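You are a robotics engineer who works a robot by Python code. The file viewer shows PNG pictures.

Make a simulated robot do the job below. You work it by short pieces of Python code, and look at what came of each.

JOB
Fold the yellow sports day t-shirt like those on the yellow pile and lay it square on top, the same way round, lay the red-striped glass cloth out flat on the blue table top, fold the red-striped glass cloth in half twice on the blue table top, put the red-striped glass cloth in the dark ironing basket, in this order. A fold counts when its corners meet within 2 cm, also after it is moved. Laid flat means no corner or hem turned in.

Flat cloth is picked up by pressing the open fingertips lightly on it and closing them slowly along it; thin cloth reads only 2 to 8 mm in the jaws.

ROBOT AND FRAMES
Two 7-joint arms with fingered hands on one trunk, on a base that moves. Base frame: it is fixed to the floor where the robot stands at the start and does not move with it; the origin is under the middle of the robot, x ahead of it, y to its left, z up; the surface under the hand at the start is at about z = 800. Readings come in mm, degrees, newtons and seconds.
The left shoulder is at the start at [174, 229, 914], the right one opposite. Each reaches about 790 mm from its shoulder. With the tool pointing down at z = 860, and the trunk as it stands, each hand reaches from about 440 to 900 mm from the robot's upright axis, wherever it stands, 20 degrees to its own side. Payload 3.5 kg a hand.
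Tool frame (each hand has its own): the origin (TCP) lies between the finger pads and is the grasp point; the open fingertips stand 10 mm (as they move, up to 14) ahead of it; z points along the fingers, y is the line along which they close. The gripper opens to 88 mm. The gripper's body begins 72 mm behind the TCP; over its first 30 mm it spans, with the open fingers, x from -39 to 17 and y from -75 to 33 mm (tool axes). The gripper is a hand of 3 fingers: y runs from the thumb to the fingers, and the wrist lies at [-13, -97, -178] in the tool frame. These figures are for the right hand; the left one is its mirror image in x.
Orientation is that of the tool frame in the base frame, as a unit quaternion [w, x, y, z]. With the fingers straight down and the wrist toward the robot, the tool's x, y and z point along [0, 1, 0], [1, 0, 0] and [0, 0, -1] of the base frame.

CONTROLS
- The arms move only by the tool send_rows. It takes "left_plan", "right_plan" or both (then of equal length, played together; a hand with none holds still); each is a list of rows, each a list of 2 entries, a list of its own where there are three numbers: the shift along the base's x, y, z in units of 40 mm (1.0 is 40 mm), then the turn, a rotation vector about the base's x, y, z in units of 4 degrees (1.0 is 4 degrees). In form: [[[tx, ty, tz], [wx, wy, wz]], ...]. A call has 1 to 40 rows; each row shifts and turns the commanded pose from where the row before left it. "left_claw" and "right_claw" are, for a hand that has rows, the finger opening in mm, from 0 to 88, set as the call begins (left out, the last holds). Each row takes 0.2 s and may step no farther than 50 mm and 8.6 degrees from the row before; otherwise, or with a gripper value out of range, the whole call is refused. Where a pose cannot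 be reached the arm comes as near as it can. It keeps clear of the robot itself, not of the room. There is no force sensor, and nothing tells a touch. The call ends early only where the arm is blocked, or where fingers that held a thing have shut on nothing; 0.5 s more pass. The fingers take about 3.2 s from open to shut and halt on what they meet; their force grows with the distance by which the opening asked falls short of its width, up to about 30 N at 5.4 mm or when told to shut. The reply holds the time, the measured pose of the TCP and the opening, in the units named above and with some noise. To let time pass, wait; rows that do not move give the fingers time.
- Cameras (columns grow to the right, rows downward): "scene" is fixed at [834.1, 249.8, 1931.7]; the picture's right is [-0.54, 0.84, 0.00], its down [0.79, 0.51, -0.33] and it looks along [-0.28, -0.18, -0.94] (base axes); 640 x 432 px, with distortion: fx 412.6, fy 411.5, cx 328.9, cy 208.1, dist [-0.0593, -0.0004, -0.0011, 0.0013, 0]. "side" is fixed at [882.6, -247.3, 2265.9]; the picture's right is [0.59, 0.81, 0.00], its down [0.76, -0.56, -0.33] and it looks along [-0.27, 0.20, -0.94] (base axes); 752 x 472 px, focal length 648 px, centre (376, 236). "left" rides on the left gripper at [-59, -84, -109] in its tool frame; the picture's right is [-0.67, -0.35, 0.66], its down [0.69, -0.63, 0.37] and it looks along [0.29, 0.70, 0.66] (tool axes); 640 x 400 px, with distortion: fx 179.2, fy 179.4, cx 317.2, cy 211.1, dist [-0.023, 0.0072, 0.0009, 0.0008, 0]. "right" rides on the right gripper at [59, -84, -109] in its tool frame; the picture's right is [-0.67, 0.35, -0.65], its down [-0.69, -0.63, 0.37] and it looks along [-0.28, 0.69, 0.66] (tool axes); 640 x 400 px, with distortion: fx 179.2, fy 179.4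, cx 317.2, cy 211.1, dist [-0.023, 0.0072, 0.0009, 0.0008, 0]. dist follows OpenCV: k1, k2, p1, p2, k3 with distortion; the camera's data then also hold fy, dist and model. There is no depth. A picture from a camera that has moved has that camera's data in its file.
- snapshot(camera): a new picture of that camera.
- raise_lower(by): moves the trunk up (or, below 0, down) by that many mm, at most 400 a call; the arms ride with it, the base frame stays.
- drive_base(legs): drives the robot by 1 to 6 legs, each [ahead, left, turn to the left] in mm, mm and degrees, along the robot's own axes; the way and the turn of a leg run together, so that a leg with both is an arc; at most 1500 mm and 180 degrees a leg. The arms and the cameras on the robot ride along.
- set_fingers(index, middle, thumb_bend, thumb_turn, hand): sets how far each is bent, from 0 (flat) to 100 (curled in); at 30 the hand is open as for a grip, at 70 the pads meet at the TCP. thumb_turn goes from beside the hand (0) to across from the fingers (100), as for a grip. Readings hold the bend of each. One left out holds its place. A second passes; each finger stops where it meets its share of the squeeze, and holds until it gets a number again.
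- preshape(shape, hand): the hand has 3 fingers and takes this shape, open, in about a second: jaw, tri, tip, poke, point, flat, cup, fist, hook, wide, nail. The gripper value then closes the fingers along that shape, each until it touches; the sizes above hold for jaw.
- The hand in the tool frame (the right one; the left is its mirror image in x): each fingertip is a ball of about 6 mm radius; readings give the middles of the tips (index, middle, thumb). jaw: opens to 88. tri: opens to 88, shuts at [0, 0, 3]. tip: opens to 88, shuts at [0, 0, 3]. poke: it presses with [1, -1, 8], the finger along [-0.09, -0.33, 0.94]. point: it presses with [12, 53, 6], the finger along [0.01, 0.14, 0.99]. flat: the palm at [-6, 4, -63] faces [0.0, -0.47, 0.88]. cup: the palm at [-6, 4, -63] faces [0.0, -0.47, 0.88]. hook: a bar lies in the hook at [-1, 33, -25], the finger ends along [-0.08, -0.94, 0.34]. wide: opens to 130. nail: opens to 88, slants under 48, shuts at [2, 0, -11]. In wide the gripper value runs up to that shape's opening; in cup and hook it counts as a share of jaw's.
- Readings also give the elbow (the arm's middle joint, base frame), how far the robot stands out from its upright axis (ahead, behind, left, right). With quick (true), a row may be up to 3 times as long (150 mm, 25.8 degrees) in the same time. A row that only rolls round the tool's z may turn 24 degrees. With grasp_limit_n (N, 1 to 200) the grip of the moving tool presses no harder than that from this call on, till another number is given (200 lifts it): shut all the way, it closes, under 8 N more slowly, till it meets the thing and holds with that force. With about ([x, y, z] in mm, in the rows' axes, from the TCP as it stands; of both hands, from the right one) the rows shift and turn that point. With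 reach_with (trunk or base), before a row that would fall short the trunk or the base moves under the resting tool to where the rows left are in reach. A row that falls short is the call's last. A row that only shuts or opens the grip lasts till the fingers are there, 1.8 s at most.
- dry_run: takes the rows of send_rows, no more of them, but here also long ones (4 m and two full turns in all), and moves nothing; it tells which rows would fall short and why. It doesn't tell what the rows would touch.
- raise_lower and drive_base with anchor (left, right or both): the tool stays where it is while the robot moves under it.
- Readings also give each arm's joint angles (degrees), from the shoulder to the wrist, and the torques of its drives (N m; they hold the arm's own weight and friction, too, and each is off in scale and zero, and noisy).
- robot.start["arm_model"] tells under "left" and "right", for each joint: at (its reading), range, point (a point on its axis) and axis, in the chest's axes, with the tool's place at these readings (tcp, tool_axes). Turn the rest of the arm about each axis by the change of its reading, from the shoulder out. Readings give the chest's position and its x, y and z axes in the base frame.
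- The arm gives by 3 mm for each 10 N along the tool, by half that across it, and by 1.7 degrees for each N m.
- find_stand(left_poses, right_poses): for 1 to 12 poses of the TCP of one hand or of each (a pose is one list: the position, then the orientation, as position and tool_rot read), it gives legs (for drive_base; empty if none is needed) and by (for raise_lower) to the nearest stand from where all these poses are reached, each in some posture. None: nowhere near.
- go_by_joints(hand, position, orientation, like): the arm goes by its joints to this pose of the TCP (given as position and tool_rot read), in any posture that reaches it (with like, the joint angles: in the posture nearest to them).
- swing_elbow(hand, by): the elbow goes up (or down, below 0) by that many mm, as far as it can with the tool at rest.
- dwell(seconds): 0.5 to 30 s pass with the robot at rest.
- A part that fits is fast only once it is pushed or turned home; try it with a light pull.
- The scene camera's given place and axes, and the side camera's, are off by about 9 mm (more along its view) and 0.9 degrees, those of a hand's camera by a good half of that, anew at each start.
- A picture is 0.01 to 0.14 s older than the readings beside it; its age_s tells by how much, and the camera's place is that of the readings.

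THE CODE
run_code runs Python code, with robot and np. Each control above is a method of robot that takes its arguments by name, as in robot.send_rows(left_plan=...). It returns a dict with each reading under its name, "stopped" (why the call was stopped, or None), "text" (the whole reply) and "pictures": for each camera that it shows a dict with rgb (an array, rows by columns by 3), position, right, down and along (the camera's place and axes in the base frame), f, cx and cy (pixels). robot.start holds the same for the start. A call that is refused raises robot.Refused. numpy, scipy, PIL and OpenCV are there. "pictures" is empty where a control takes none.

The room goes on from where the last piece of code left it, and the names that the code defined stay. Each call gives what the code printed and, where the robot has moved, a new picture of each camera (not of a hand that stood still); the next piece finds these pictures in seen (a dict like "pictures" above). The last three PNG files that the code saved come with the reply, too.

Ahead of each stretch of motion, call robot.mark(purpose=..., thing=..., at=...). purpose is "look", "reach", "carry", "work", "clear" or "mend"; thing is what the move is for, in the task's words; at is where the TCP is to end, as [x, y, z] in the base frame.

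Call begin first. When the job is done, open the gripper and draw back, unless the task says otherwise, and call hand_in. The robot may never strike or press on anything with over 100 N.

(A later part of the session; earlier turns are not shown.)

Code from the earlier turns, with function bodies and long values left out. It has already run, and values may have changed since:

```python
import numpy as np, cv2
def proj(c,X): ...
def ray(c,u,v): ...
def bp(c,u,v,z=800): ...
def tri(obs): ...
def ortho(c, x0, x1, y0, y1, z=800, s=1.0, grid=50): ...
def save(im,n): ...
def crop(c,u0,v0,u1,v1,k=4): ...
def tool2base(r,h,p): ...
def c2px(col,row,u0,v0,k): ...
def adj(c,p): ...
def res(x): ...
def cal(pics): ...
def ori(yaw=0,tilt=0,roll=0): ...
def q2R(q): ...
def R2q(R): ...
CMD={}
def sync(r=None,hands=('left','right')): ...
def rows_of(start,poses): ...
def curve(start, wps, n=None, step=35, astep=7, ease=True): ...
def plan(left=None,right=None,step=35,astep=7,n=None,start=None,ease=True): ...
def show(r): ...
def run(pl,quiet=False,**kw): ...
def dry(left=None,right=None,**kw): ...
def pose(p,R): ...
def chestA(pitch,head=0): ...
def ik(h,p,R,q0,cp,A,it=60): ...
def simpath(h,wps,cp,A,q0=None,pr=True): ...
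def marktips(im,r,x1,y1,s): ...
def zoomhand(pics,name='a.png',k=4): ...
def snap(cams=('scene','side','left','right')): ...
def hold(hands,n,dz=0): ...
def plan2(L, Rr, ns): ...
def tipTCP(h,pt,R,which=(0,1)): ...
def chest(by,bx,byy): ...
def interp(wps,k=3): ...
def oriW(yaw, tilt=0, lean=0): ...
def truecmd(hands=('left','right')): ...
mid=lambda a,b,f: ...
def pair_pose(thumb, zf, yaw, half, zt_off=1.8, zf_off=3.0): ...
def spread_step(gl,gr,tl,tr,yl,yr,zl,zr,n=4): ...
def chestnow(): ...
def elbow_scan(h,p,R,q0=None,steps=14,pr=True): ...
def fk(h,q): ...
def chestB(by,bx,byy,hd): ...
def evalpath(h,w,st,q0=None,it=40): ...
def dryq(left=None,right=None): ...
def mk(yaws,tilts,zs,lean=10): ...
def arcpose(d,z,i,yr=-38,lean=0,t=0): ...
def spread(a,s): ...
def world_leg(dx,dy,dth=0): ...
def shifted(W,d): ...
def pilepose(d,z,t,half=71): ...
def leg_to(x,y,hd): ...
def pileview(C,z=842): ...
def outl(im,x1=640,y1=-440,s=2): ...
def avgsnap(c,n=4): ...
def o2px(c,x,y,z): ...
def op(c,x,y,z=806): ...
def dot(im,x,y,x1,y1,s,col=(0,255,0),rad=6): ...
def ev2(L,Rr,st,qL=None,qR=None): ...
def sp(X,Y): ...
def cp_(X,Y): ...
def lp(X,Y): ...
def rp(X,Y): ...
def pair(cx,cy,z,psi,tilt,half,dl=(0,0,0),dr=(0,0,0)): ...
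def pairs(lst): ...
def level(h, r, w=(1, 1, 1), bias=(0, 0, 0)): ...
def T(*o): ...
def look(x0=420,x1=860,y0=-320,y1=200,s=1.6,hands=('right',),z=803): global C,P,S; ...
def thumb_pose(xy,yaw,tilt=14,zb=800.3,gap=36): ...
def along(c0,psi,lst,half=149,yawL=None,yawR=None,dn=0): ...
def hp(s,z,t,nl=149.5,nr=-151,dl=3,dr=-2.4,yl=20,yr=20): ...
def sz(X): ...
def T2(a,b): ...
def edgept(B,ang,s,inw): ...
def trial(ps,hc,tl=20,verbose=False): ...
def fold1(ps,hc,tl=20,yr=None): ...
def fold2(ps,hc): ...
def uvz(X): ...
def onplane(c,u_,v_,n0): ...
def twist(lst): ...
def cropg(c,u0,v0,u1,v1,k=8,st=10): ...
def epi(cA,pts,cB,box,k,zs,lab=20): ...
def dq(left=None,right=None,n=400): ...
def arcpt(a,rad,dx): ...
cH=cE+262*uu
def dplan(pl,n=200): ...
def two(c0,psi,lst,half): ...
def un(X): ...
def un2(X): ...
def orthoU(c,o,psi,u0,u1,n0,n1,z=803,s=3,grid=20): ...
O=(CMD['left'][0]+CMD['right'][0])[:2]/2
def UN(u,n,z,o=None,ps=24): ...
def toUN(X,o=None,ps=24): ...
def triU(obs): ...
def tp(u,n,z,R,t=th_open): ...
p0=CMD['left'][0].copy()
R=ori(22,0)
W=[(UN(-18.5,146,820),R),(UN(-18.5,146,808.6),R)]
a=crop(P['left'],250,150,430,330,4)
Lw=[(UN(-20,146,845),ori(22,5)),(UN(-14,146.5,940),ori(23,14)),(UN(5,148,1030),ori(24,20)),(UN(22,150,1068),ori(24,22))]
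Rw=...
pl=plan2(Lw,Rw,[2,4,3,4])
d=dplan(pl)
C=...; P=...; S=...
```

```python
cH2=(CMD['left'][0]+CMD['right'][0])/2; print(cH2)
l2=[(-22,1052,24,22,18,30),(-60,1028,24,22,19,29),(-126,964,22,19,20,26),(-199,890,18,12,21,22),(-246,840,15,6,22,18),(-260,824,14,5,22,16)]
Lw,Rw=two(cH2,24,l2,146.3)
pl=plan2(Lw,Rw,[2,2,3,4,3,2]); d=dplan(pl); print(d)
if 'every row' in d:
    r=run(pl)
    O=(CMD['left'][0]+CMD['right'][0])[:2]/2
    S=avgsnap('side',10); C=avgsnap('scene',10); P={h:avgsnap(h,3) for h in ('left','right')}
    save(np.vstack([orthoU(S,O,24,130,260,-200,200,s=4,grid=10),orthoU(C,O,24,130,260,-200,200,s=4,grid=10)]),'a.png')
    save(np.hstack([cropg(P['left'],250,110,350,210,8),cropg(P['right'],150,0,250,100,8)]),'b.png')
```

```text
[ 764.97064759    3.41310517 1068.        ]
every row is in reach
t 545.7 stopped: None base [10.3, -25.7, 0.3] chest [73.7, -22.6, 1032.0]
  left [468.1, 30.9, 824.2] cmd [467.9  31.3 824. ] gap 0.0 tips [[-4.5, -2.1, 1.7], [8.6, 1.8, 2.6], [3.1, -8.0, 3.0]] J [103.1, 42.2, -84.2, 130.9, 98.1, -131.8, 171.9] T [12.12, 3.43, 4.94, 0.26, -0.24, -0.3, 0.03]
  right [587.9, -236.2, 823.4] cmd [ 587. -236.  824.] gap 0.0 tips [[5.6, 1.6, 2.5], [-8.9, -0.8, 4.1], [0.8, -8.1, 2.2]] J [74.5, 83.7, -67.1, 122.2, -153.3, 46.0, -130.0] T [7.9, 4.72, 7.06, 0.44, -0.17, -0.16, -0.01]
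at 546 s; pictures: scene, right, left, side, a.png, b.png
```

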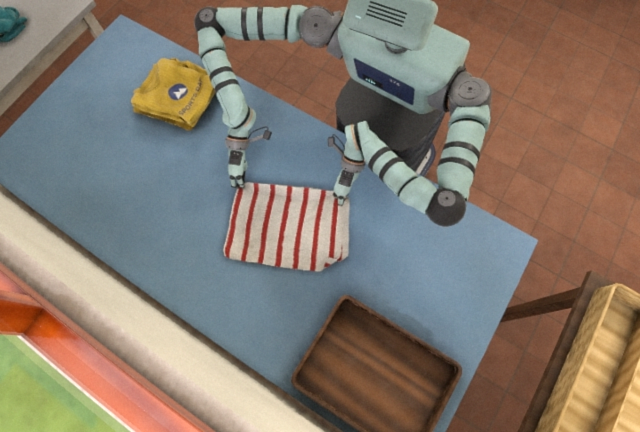

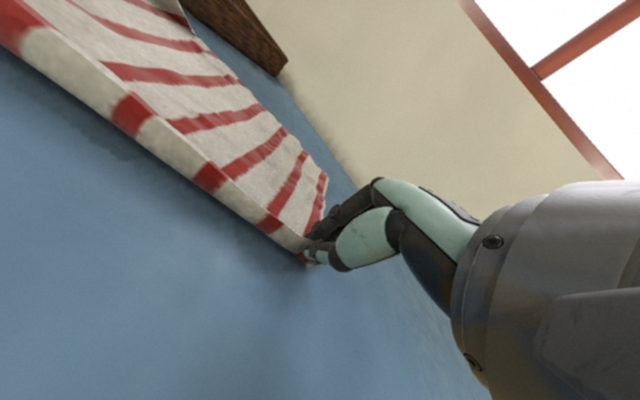

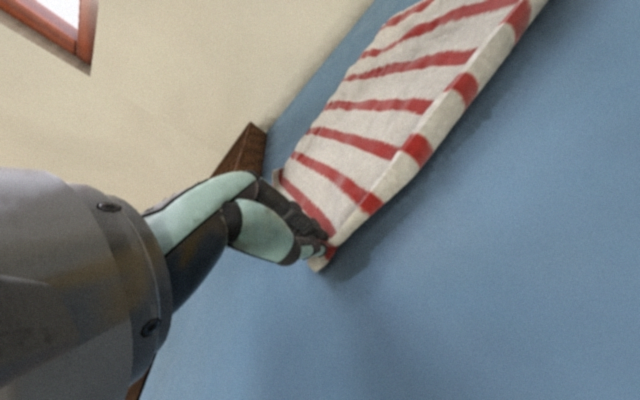

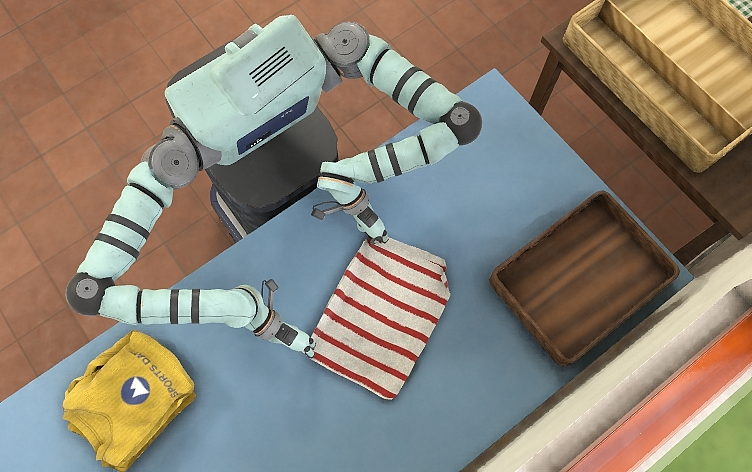

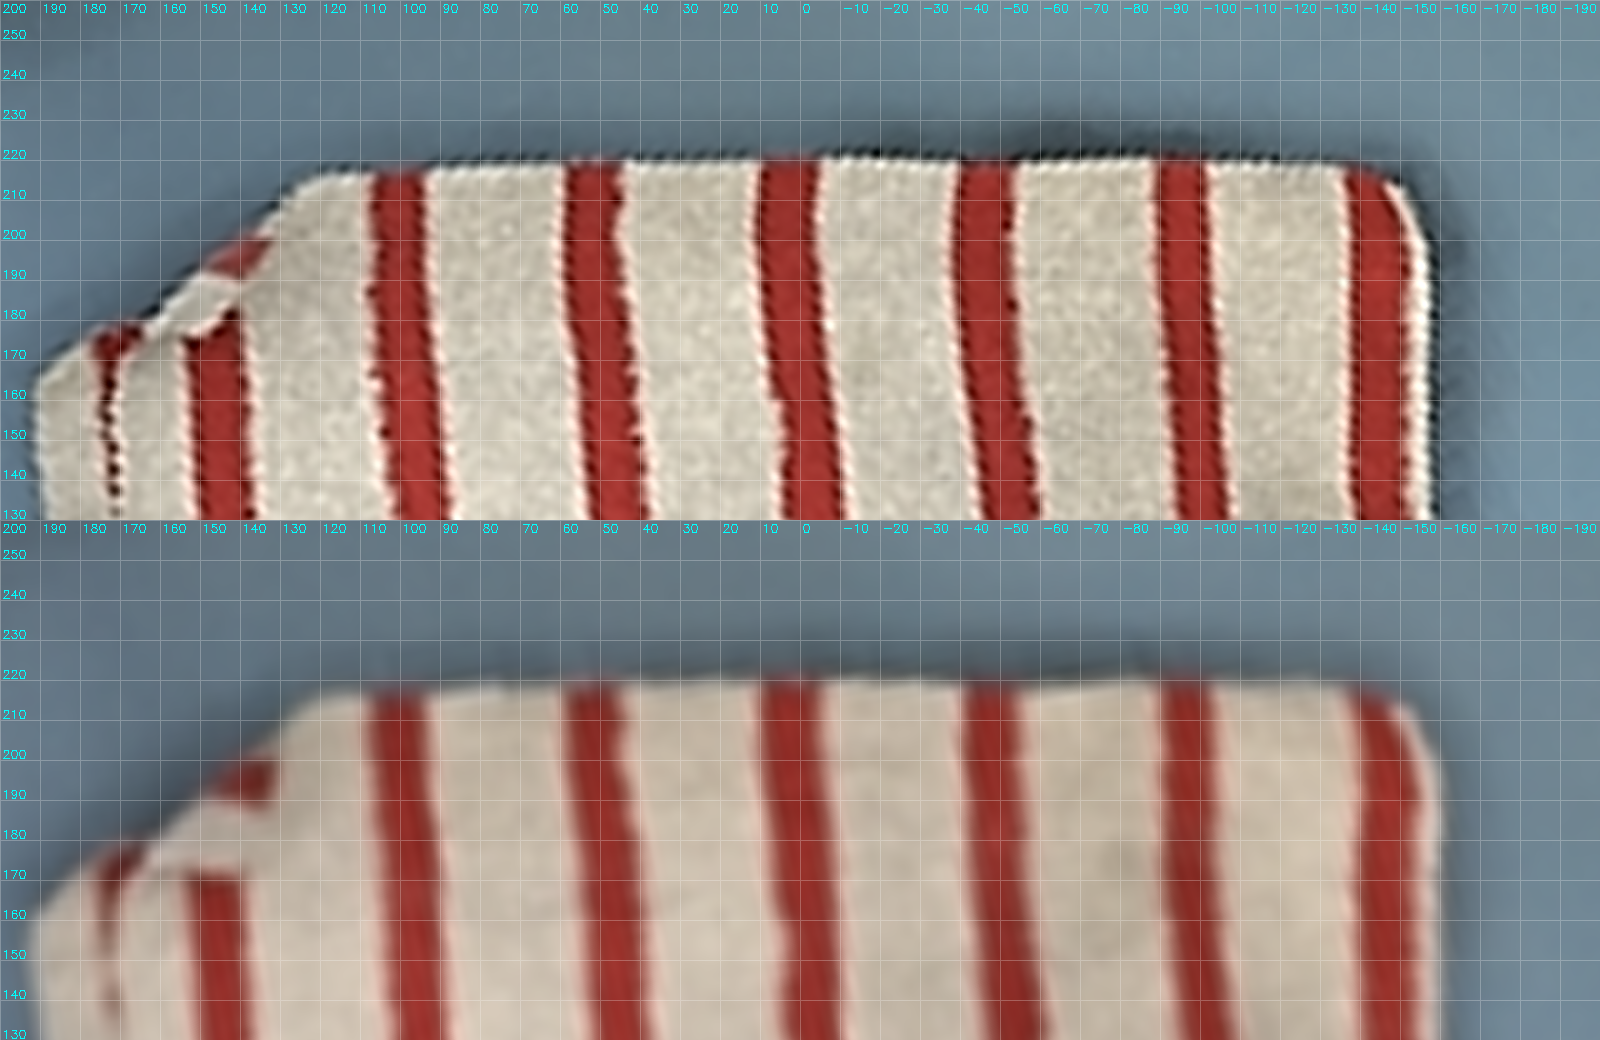

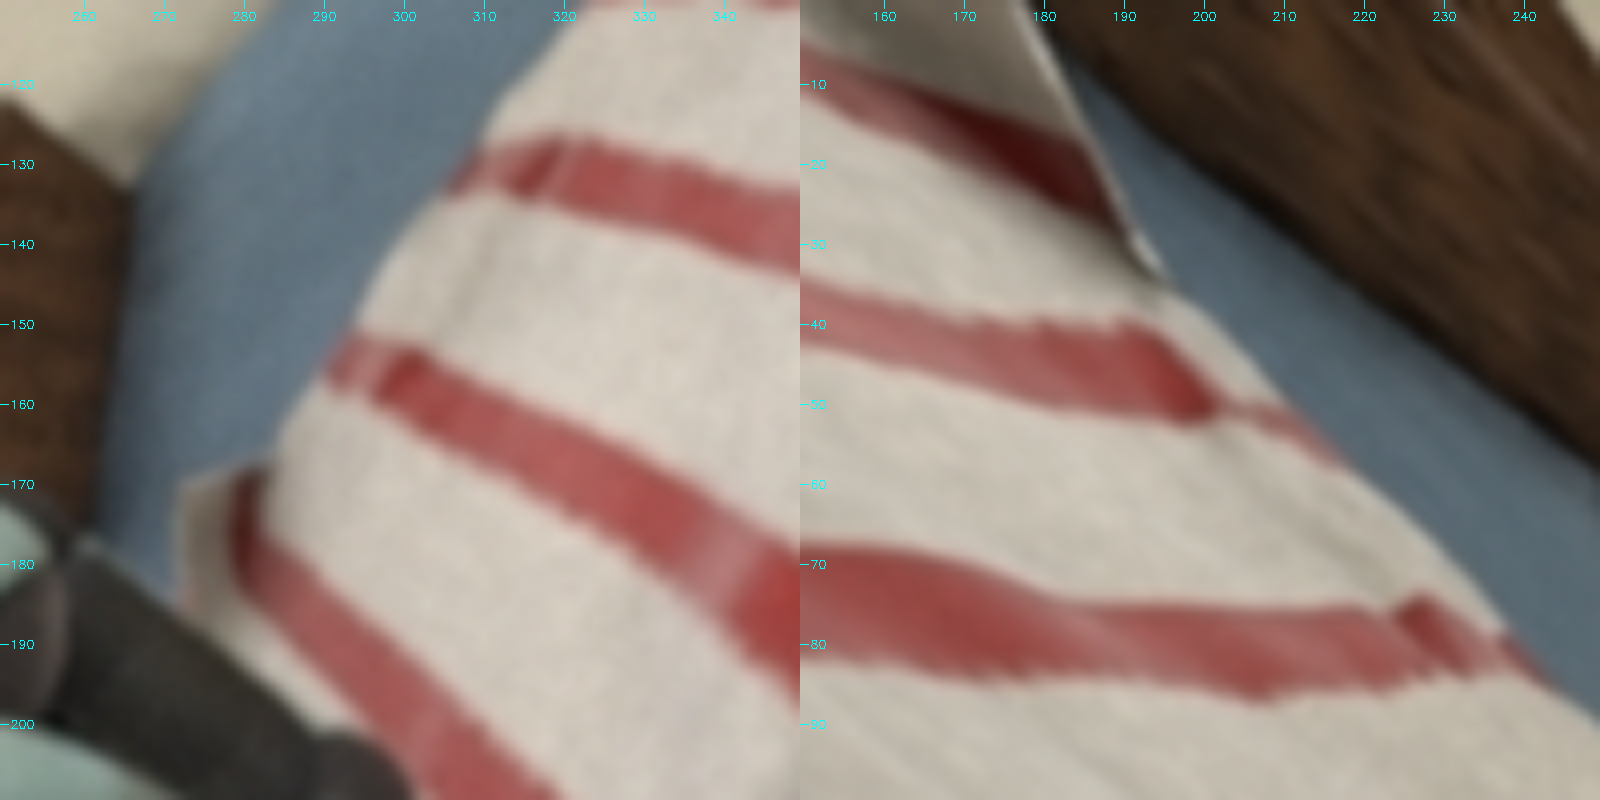

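```python
save(np.hstack([orthoU(S,O,24,-50,250,-190,210,s=2.4,grid=20),orthoU(C,O,24,-50,250,-190,210,s=2.4,grid=20)]),'a.png')
save(np.hstack([cropg(S,375,225,465,315,9),cropg(C,300,180,370,270,9)]),'b.png')
save(crop(P['left'],260,150,400,290,7),'c.png')
```

```text
at 546 s; pictures: a.png, b.png, c.png
```

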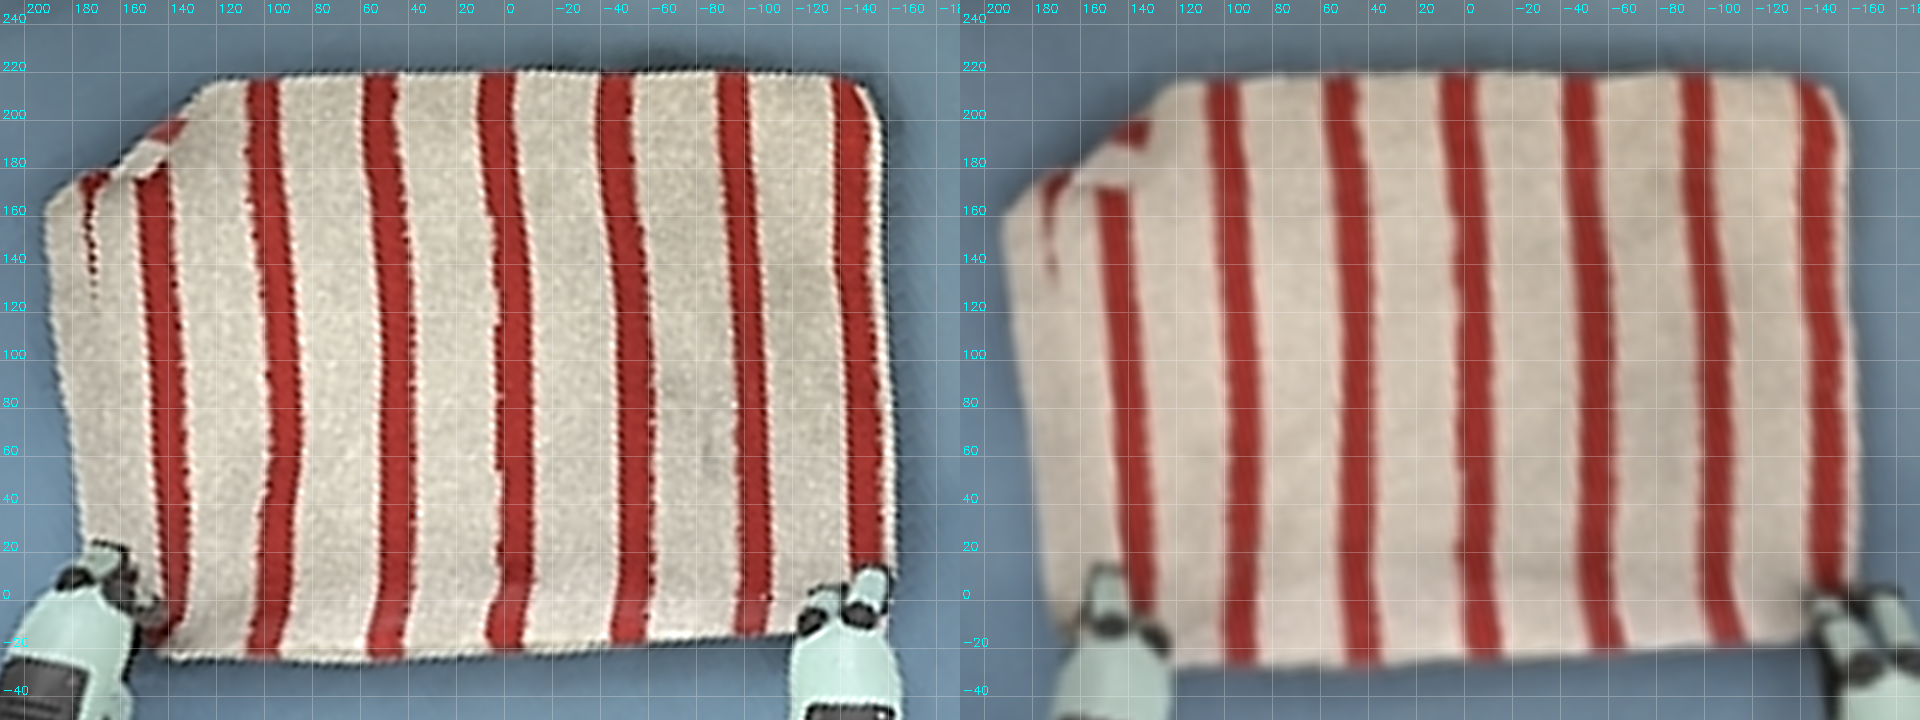

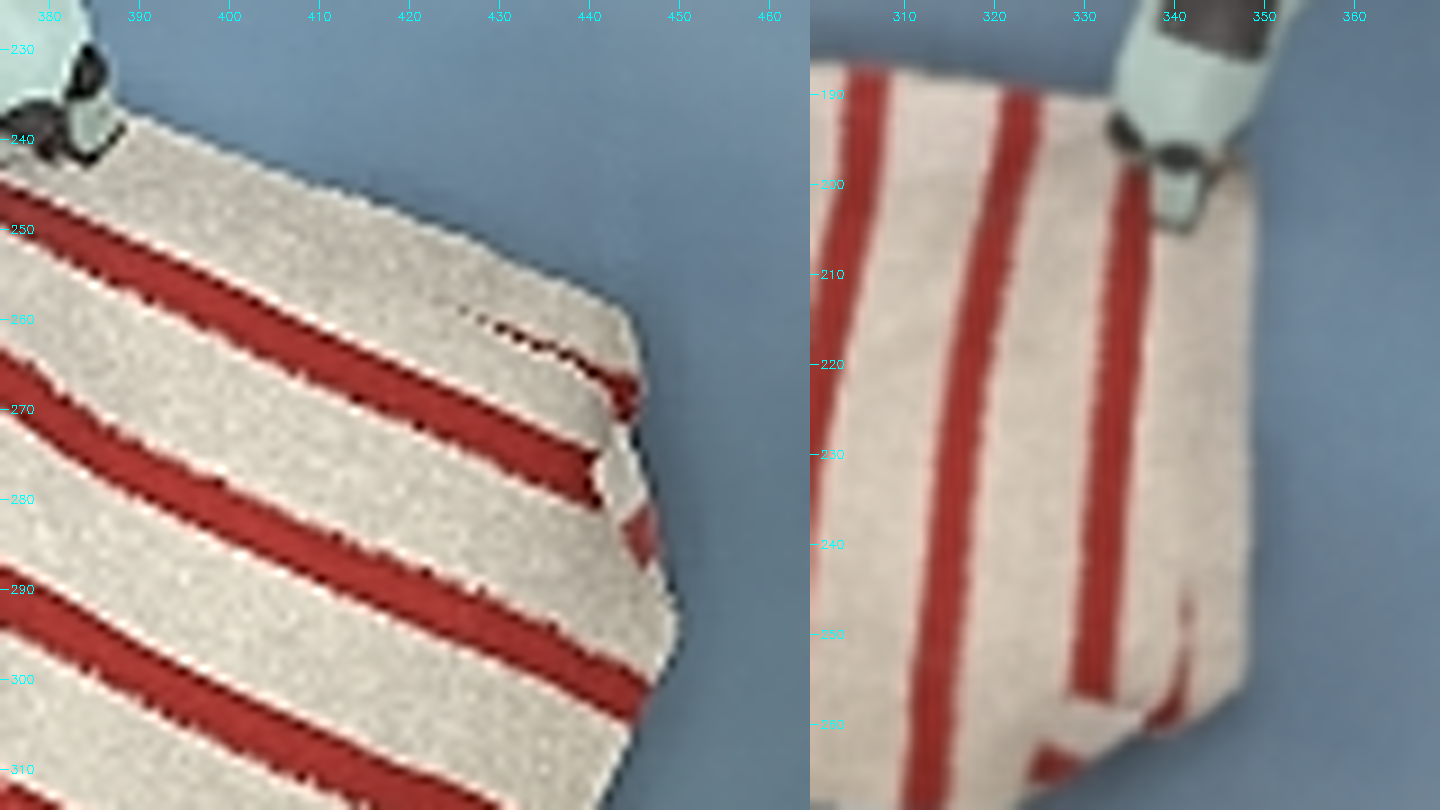

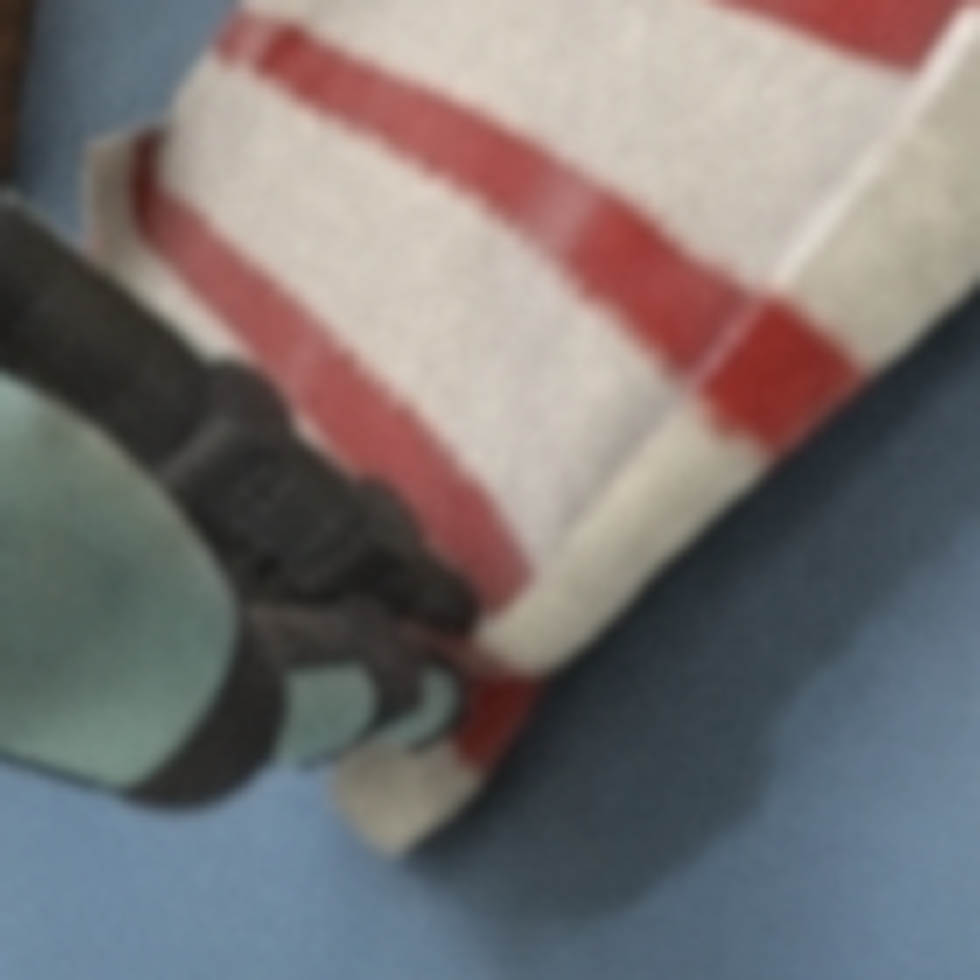

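```python
Lp,LR=CMD['left']; Rp,RR=CMD['right']
Lw=[(Lp+[0,0,1],LR),(Lp+[0,0,4],LR),(Lp+[12,3,42],ori(12,5)),(UN(90,160,880),ori(18,3)),(UN(165,165,868),ori(24,0))]
Rw=[(Rp+[0,0,1],RR),(Rp+[0,0,4],RR),(Rp+[12,3,42],ori(20,14)),(UN(100,-152,876),ori(17,10)),(UN(195,-152,852),ori(14,6))]
pl=plan2(Lw,Rw,[2,3,2,3,4]); d=dplan(pl); print(d)
if 'every row' in d:
    robot.mark(purpose='mend',thing='red-striped glass cloth (upper corners)',at=UN(200,-150,810).tolist())
    r=run(pl,left_claw=28,right_claw=28)
    S=avgsnap('side',10); C=avgsnap('scene',10); P={h:avgsnap(h,3) for h in ('left','right')}
    save(np.hstack([orthoU(S,O,24,-50,250,-190,210,s=2.4,grid=20),orthoU(C,O,24,-50,250,-190,210,s=2.4,grid=20)]),'a.png')
    save(np.hstack([crop(P['left'],280,200,460,380,5),crop(P['right'],180,200,360,380,5)]),'b.png')
```

```text
every row is in reach
t 550.5 stopped: None base [10.3, -25.7, 0.3] chest [74.3, -21.7, 1033.0]
  left [610.9, 116.0, 867.7] cmd [611.1 115.5 868. ] gap 30.0 tips [[-5.7, 20.3, 3.1], [9.1, 20.2, 2.7], [-0.2, -20.2, 1.9]] J [94.3, 53.1, -66.2, 105.9, 92.9, -118.8, 134.1] T [14.14, 4.35, 5.87, 0.16, -0.35, -0.21, 0.02]
  right [768.5, -162.1, 851.6] cmd [ 767.4 -161.9  852. ] gap 27.8 tips [[5.2, 20.7, 3.4], [-9.2, 20.2, 1.9], [-0.2, -21.0, 2.6]] J [97.4, 47.1, -73.3, 65.6, -127.2, 57.7, -161.2] T [13.08, 4.06, 7.17, 0.09, -0.08, -0.34, 0.0]
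at 551 s; pictures: scene, right, left, side, a.png, b.png
```

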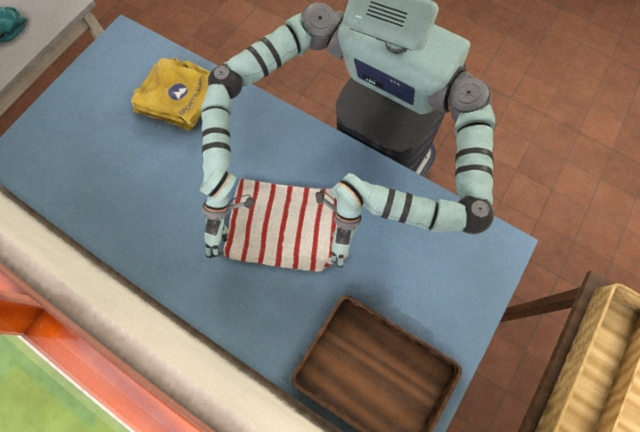

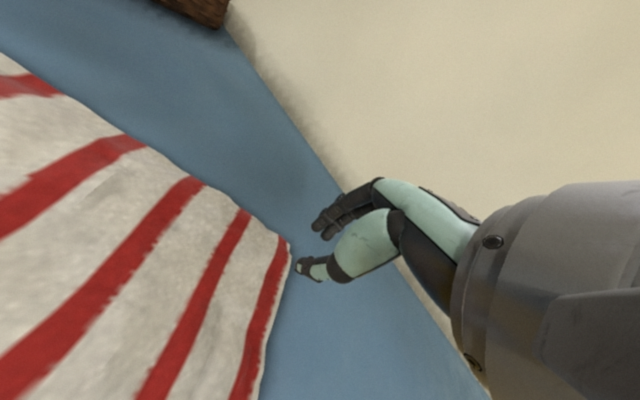

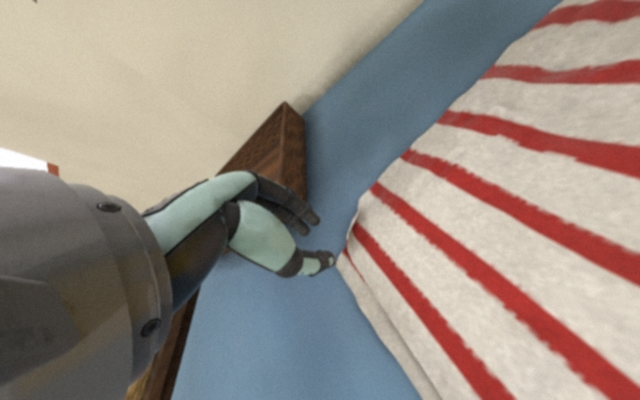

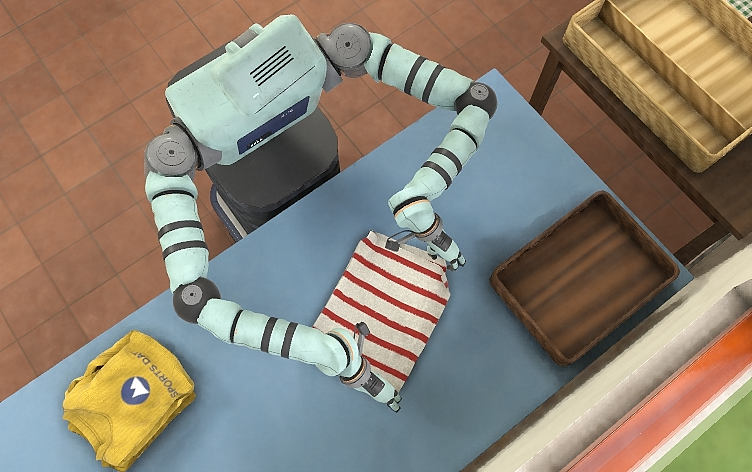

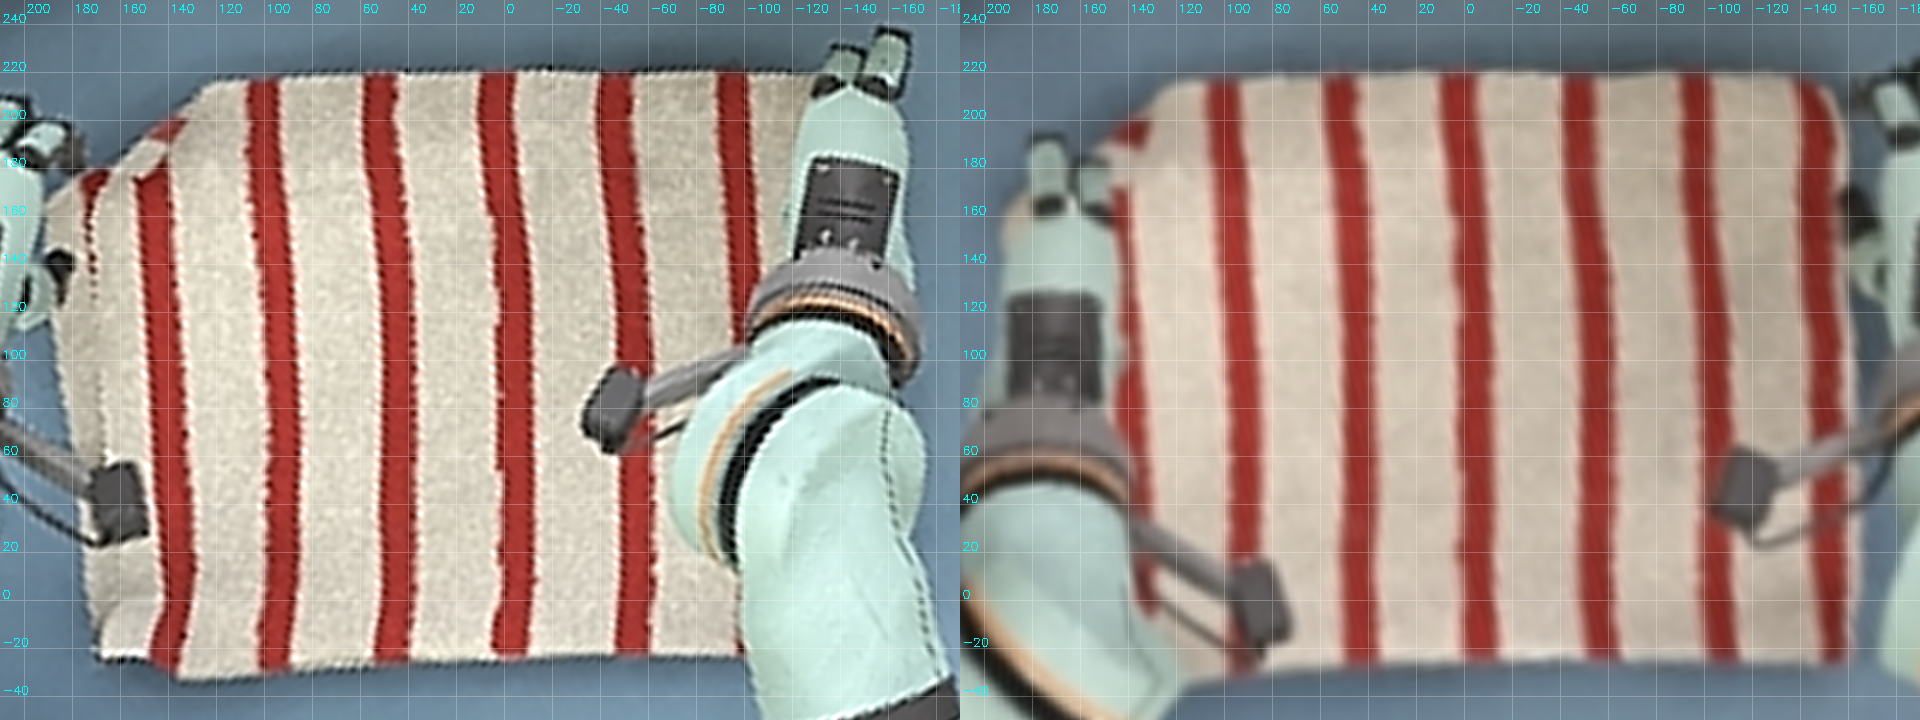

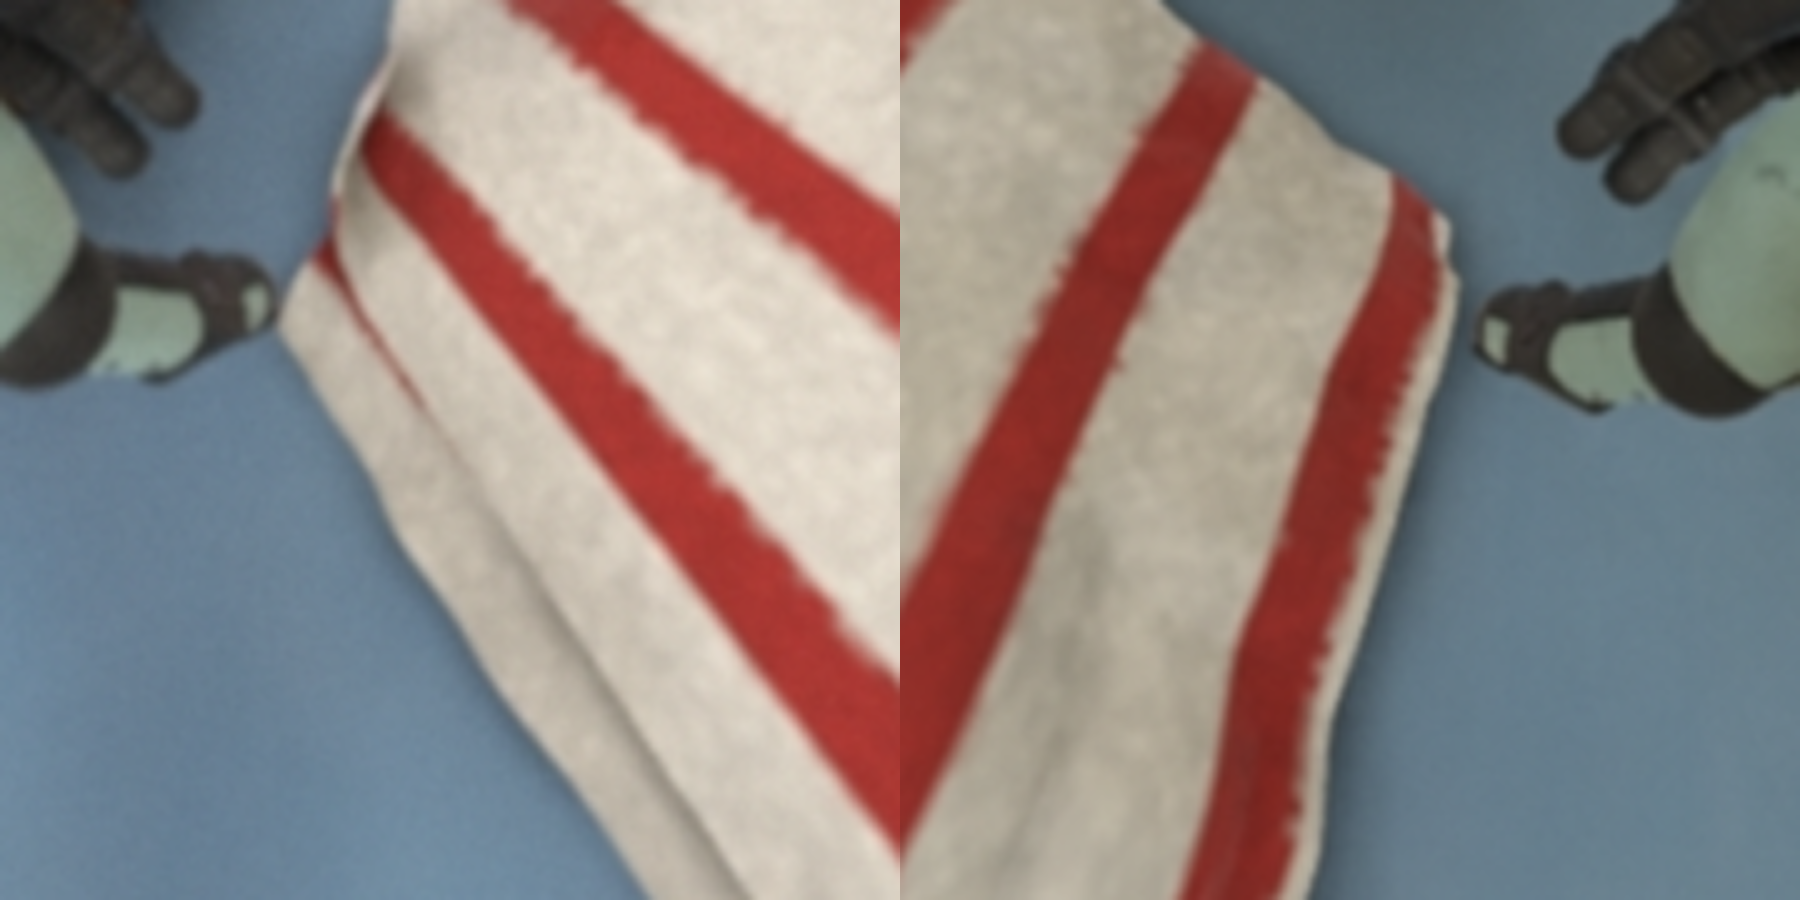

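```python
R=ori(34,0)
W=[(UN(156,142,850),R),(UN(158,141,824),R),(UN(180,150,823),R),(UN(200,157,820),R),(UN(202,158,810.5),R),(UN(202,158,810.5),R)]
pl=plan2(W,None,[3,3,2,2,2,9]); d=dplan(pl); print(d)
if 'every row' in d:
    robot.mark(purpose='mend',thing='red-striped glass cloth (press the kinked corner flat)',at=UN(202,158,810.5).tolist())
    r=run(pl,left_claw=8)
    P=snap(('left',)); a=crop(P['left'],260,180,420,340,5)
    r=run(plan2([(UN(203,159,822),R),(UN(200,160,852),R)],None,[2,2]))
    S=avgsnap('side',6); C=avgsnap('scene',6); P={h:avgsnap(h,3) for h in ('left',)}
    save(np.hstack([orthoU(S,O,24,120,250,80,220,s=5,grid=10),orthoU(C,O,24,120,250,80,220,s=5,grid=10)]),'a.png')
    save(np.hstack([a,crop(P['left'],260,180,420,340,5)]),'b.png')
```

```text
every row is in reach
t 554.8 stopped: None base [10.3, -25.7, 0.3] chest [74.4, -21.7, 1033.0]
  left [647.7, 124.2, 811.3] cmd [647.7 124.2 810.5] gap 7.4 tips [[-4.8, 9.6, 3.6], [8.9, 10.1, 2.7], [-0.6, -10.6, 2.8]] J [91.4, 46.7, -70.3, 93.2, 85.5, -114.8, 136.7] T [14.69, 4.0, 5.61, 0.46, -0.23, -0.17, 0.04]
  right [768.7, -162.0, 850.9] cmd [ 767.4 -161.9  852. ] gap 27.8 tips [[5.2, 20.7, 3.4], [-9.2, 20.2, 1.9], [-0.2, -21.0, 2.6]] J [97.4, 47.0, -73.4, 65.5, -127.3, 57.7, -161.2] T [13.4, 3.85, 7.11, 0.3, -0.12, -0.32, 0.0]
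t 556.0 stopped: None base [10.3, -25.7, 0.3] chest [74.2, -21.8, 1033.0]
  left [645.6, 125.5, 852.9] cmd [645.1 125.2 852. ] gap 7.8 tips [[-4.8, 9.6, 3.6], [8.9, 10.1, 2.7], [0.2, -11.1, 2.2]] J [95.5, 48.7, -69.1, 94.7, 91.8, -119.0, 137.7] T [14.95, 3.74, 5.82, -0.08, -0.3, -0.2, 0.0]
  right [768.6, -162.2, 851.0] cmd [ 767.4 -161.9  852. ] gap 27.8 tips [[5.2, 20.7, 3.4], [-9.2, 20.2, 1.9], [-0.2, -21.0, 2.6]] J [97.3, 47.0, -73.4, 65.5, -127.3, 57.7, -161.2] T [13.21, 3.42, 7.13, -0.12, -0.07, -0.33, -0.02]
at 556 s; pictures: scene, left, side, a.png, b.png
```

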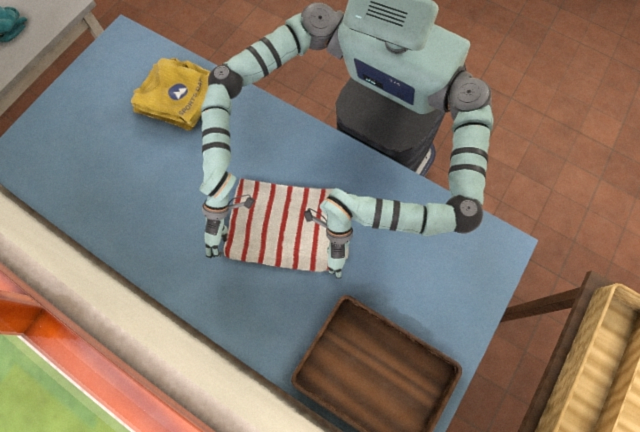

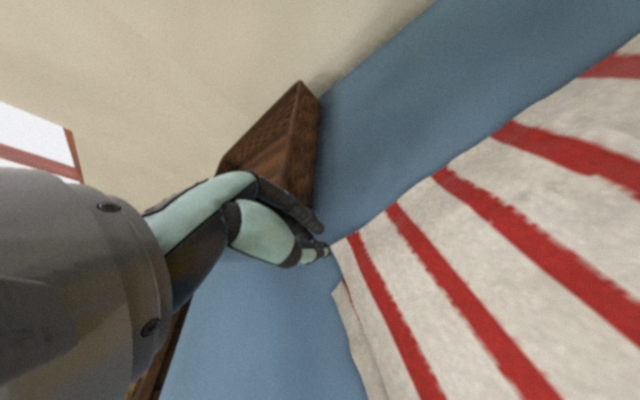

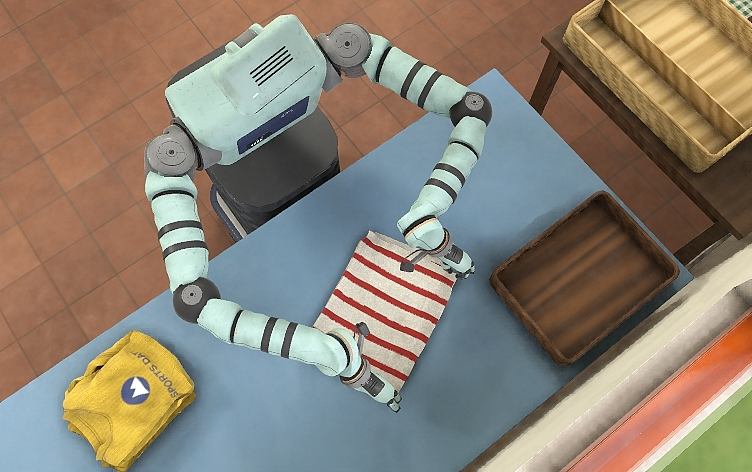

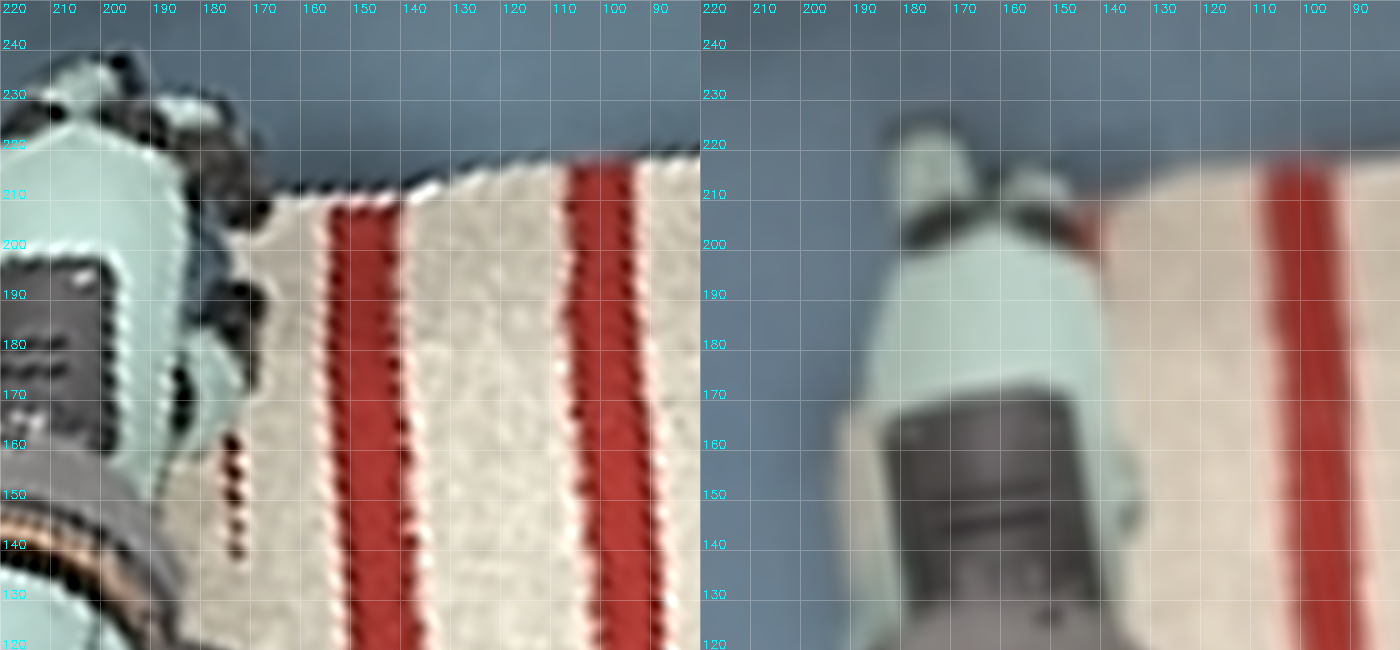

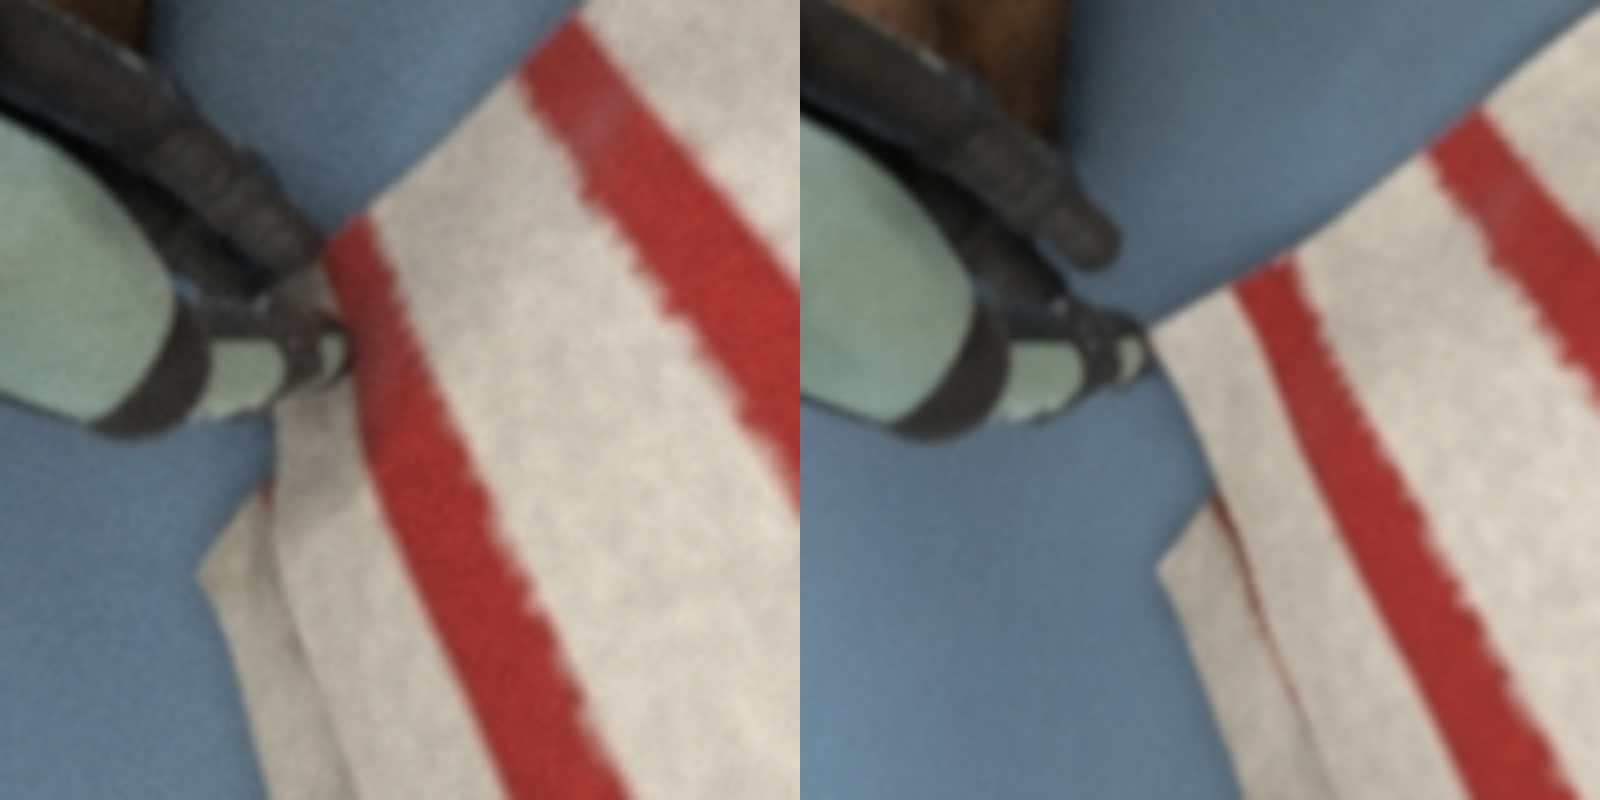

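```python
save(orthoU(P['right'] if 'right' in P else snap(('right',))['right'],O,24,100,240,-190,-90,z=806,s=6,grid=10),'c.png')
RL=ori(24,2); 
for yr in (22,20,18):
    RR=ori(yr,1,-5)
    Lw=[(UN(194.5,146,822),RL),(UN(194.5,146,808.5),RL)]; Rw=[(UN(178,-150.5,822),RR),(UN(178,-150.5,808.3),RR)]
    pl=plan2(Lw,Rw,[3,3]); d=dplan(pl); print(yr,d)
    if 'every row' in d: break
```

```text
22 every row is in reach
at 556 s; pictures: scene, side, c.png
```

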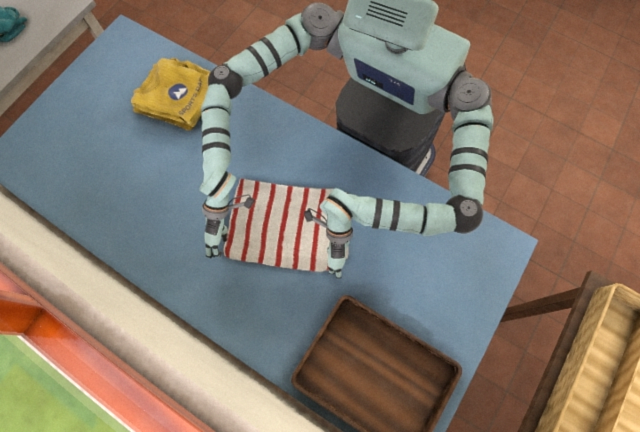

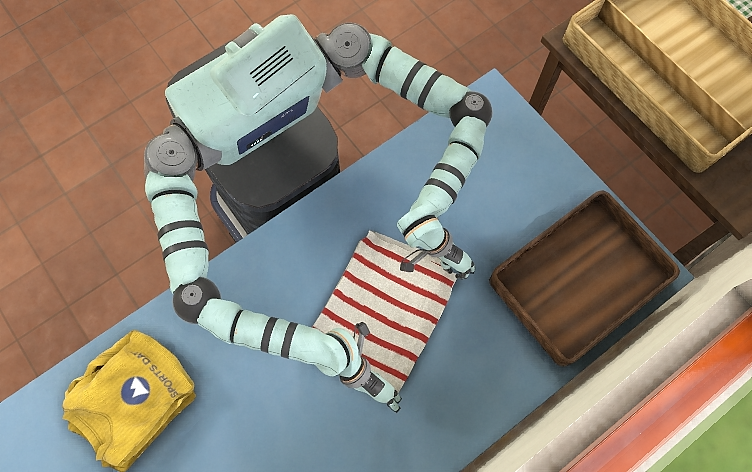

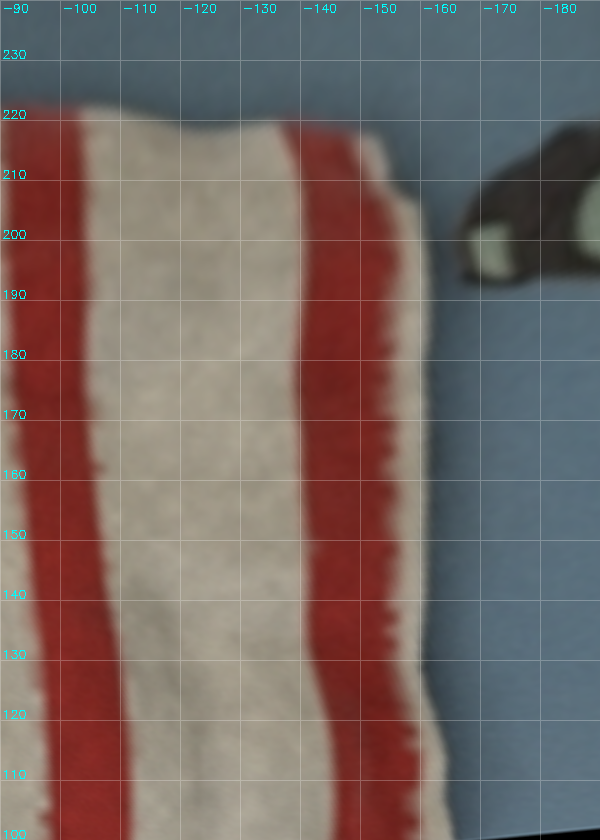

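```python
Lw=[(UN(194.5,146,822),RL),(UN(194.5,146,808.5),RL)]; Rw=[(UN(180,-150.5,822),RR),(UN(180,-150.5,808.3),RR)]
robot.mark(purpose='mend',thing='red-striped glass cloth (upper corners)',at=Rw[-1][0].tolist())
r=run(plan2(Lw,Rw,[3,3]),left_claw=14,right_claw=28)
P=snap(('left','right')); a=np.hstack([crop(P['left'],260,180,420,320,5),crop(P['right'],220,180,380,320,5)])
r=run(hold(('left','right'),7),left_claw=0,right_claw=0)
P=snap(('left','right')); b=np.hstack([crop(P['left'],260,180,420,320,5),crop(P['right'],220,180,380,320,5)])
save(np.vstack([a,b]),'b.png')
```

```text
t 557.7 stopped: None base [10.3, -25.8, 0.3] chest [72.2, -21.7, 1033.2]
  left [644.9, 109.9, 811.8] cmd [645.7 110.1 808.5] gap 13.3 tips [[-5.2, 13.5, 4.6], [8.6, 13.0, 3.0], [0.8, -13.5, 1.9]] J [88.7, 46.8, -67.7, 96.4, 78.5, -110.2, 127.4] T [11.82, 3.56, 4.03, -0.01, 0.16, -0.01, -0.05]
  right [752.9, -166.2, 810.9] cmd [ 753.1 -166.6  808.3] gap 28.1 tips [[5.2, 20.7, 3.4], [-9.2, 20.2, 1.9], [-0.2, -20.1, 1.4]] J [96.9, 45.7, -78.3, 63.7, -121.3, 56.2, -171.5] T [9.63, 2.97, 3.35, -0.31, 0.12, 0.4, -0.11]
t 560.6 stopped: None base [10.3, -25.7, 0.3] chest [73.7, -21.9, 1032.7]
  left [645.6, 109.6, 810.8] cmd [645.7 110.1 808.5] gap 0.0 tips [[-4.6, -2.1, 2.7], [8.7, -2.4, 2.8], [2.4, 0.6, 1.7]] J [88.7, 46.8, -67.8, 96.6, 78.5, -110.3, 127.6] T [12.37, 4.41, 4.53, 0.2, -0.04, -0.21, -0.01]
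  right [753.5, -166.7, 808.3] cmd [ 753.1 -166.6  808.3] gap 0.0 tips [[5.1, -4.6, 0.7], [-10.0, 0.6, 2.5], [-1.9, 0.9, -0.2]] J [96.7, 45.9, -78.3, 64.1, -121.6, 56.0, -171.1] T [12.27, 3.63, 5.86, -0.18, -0.11, -0.09, -0.03]
at 561 s; pictures: scene, right, left, side, b.png
```

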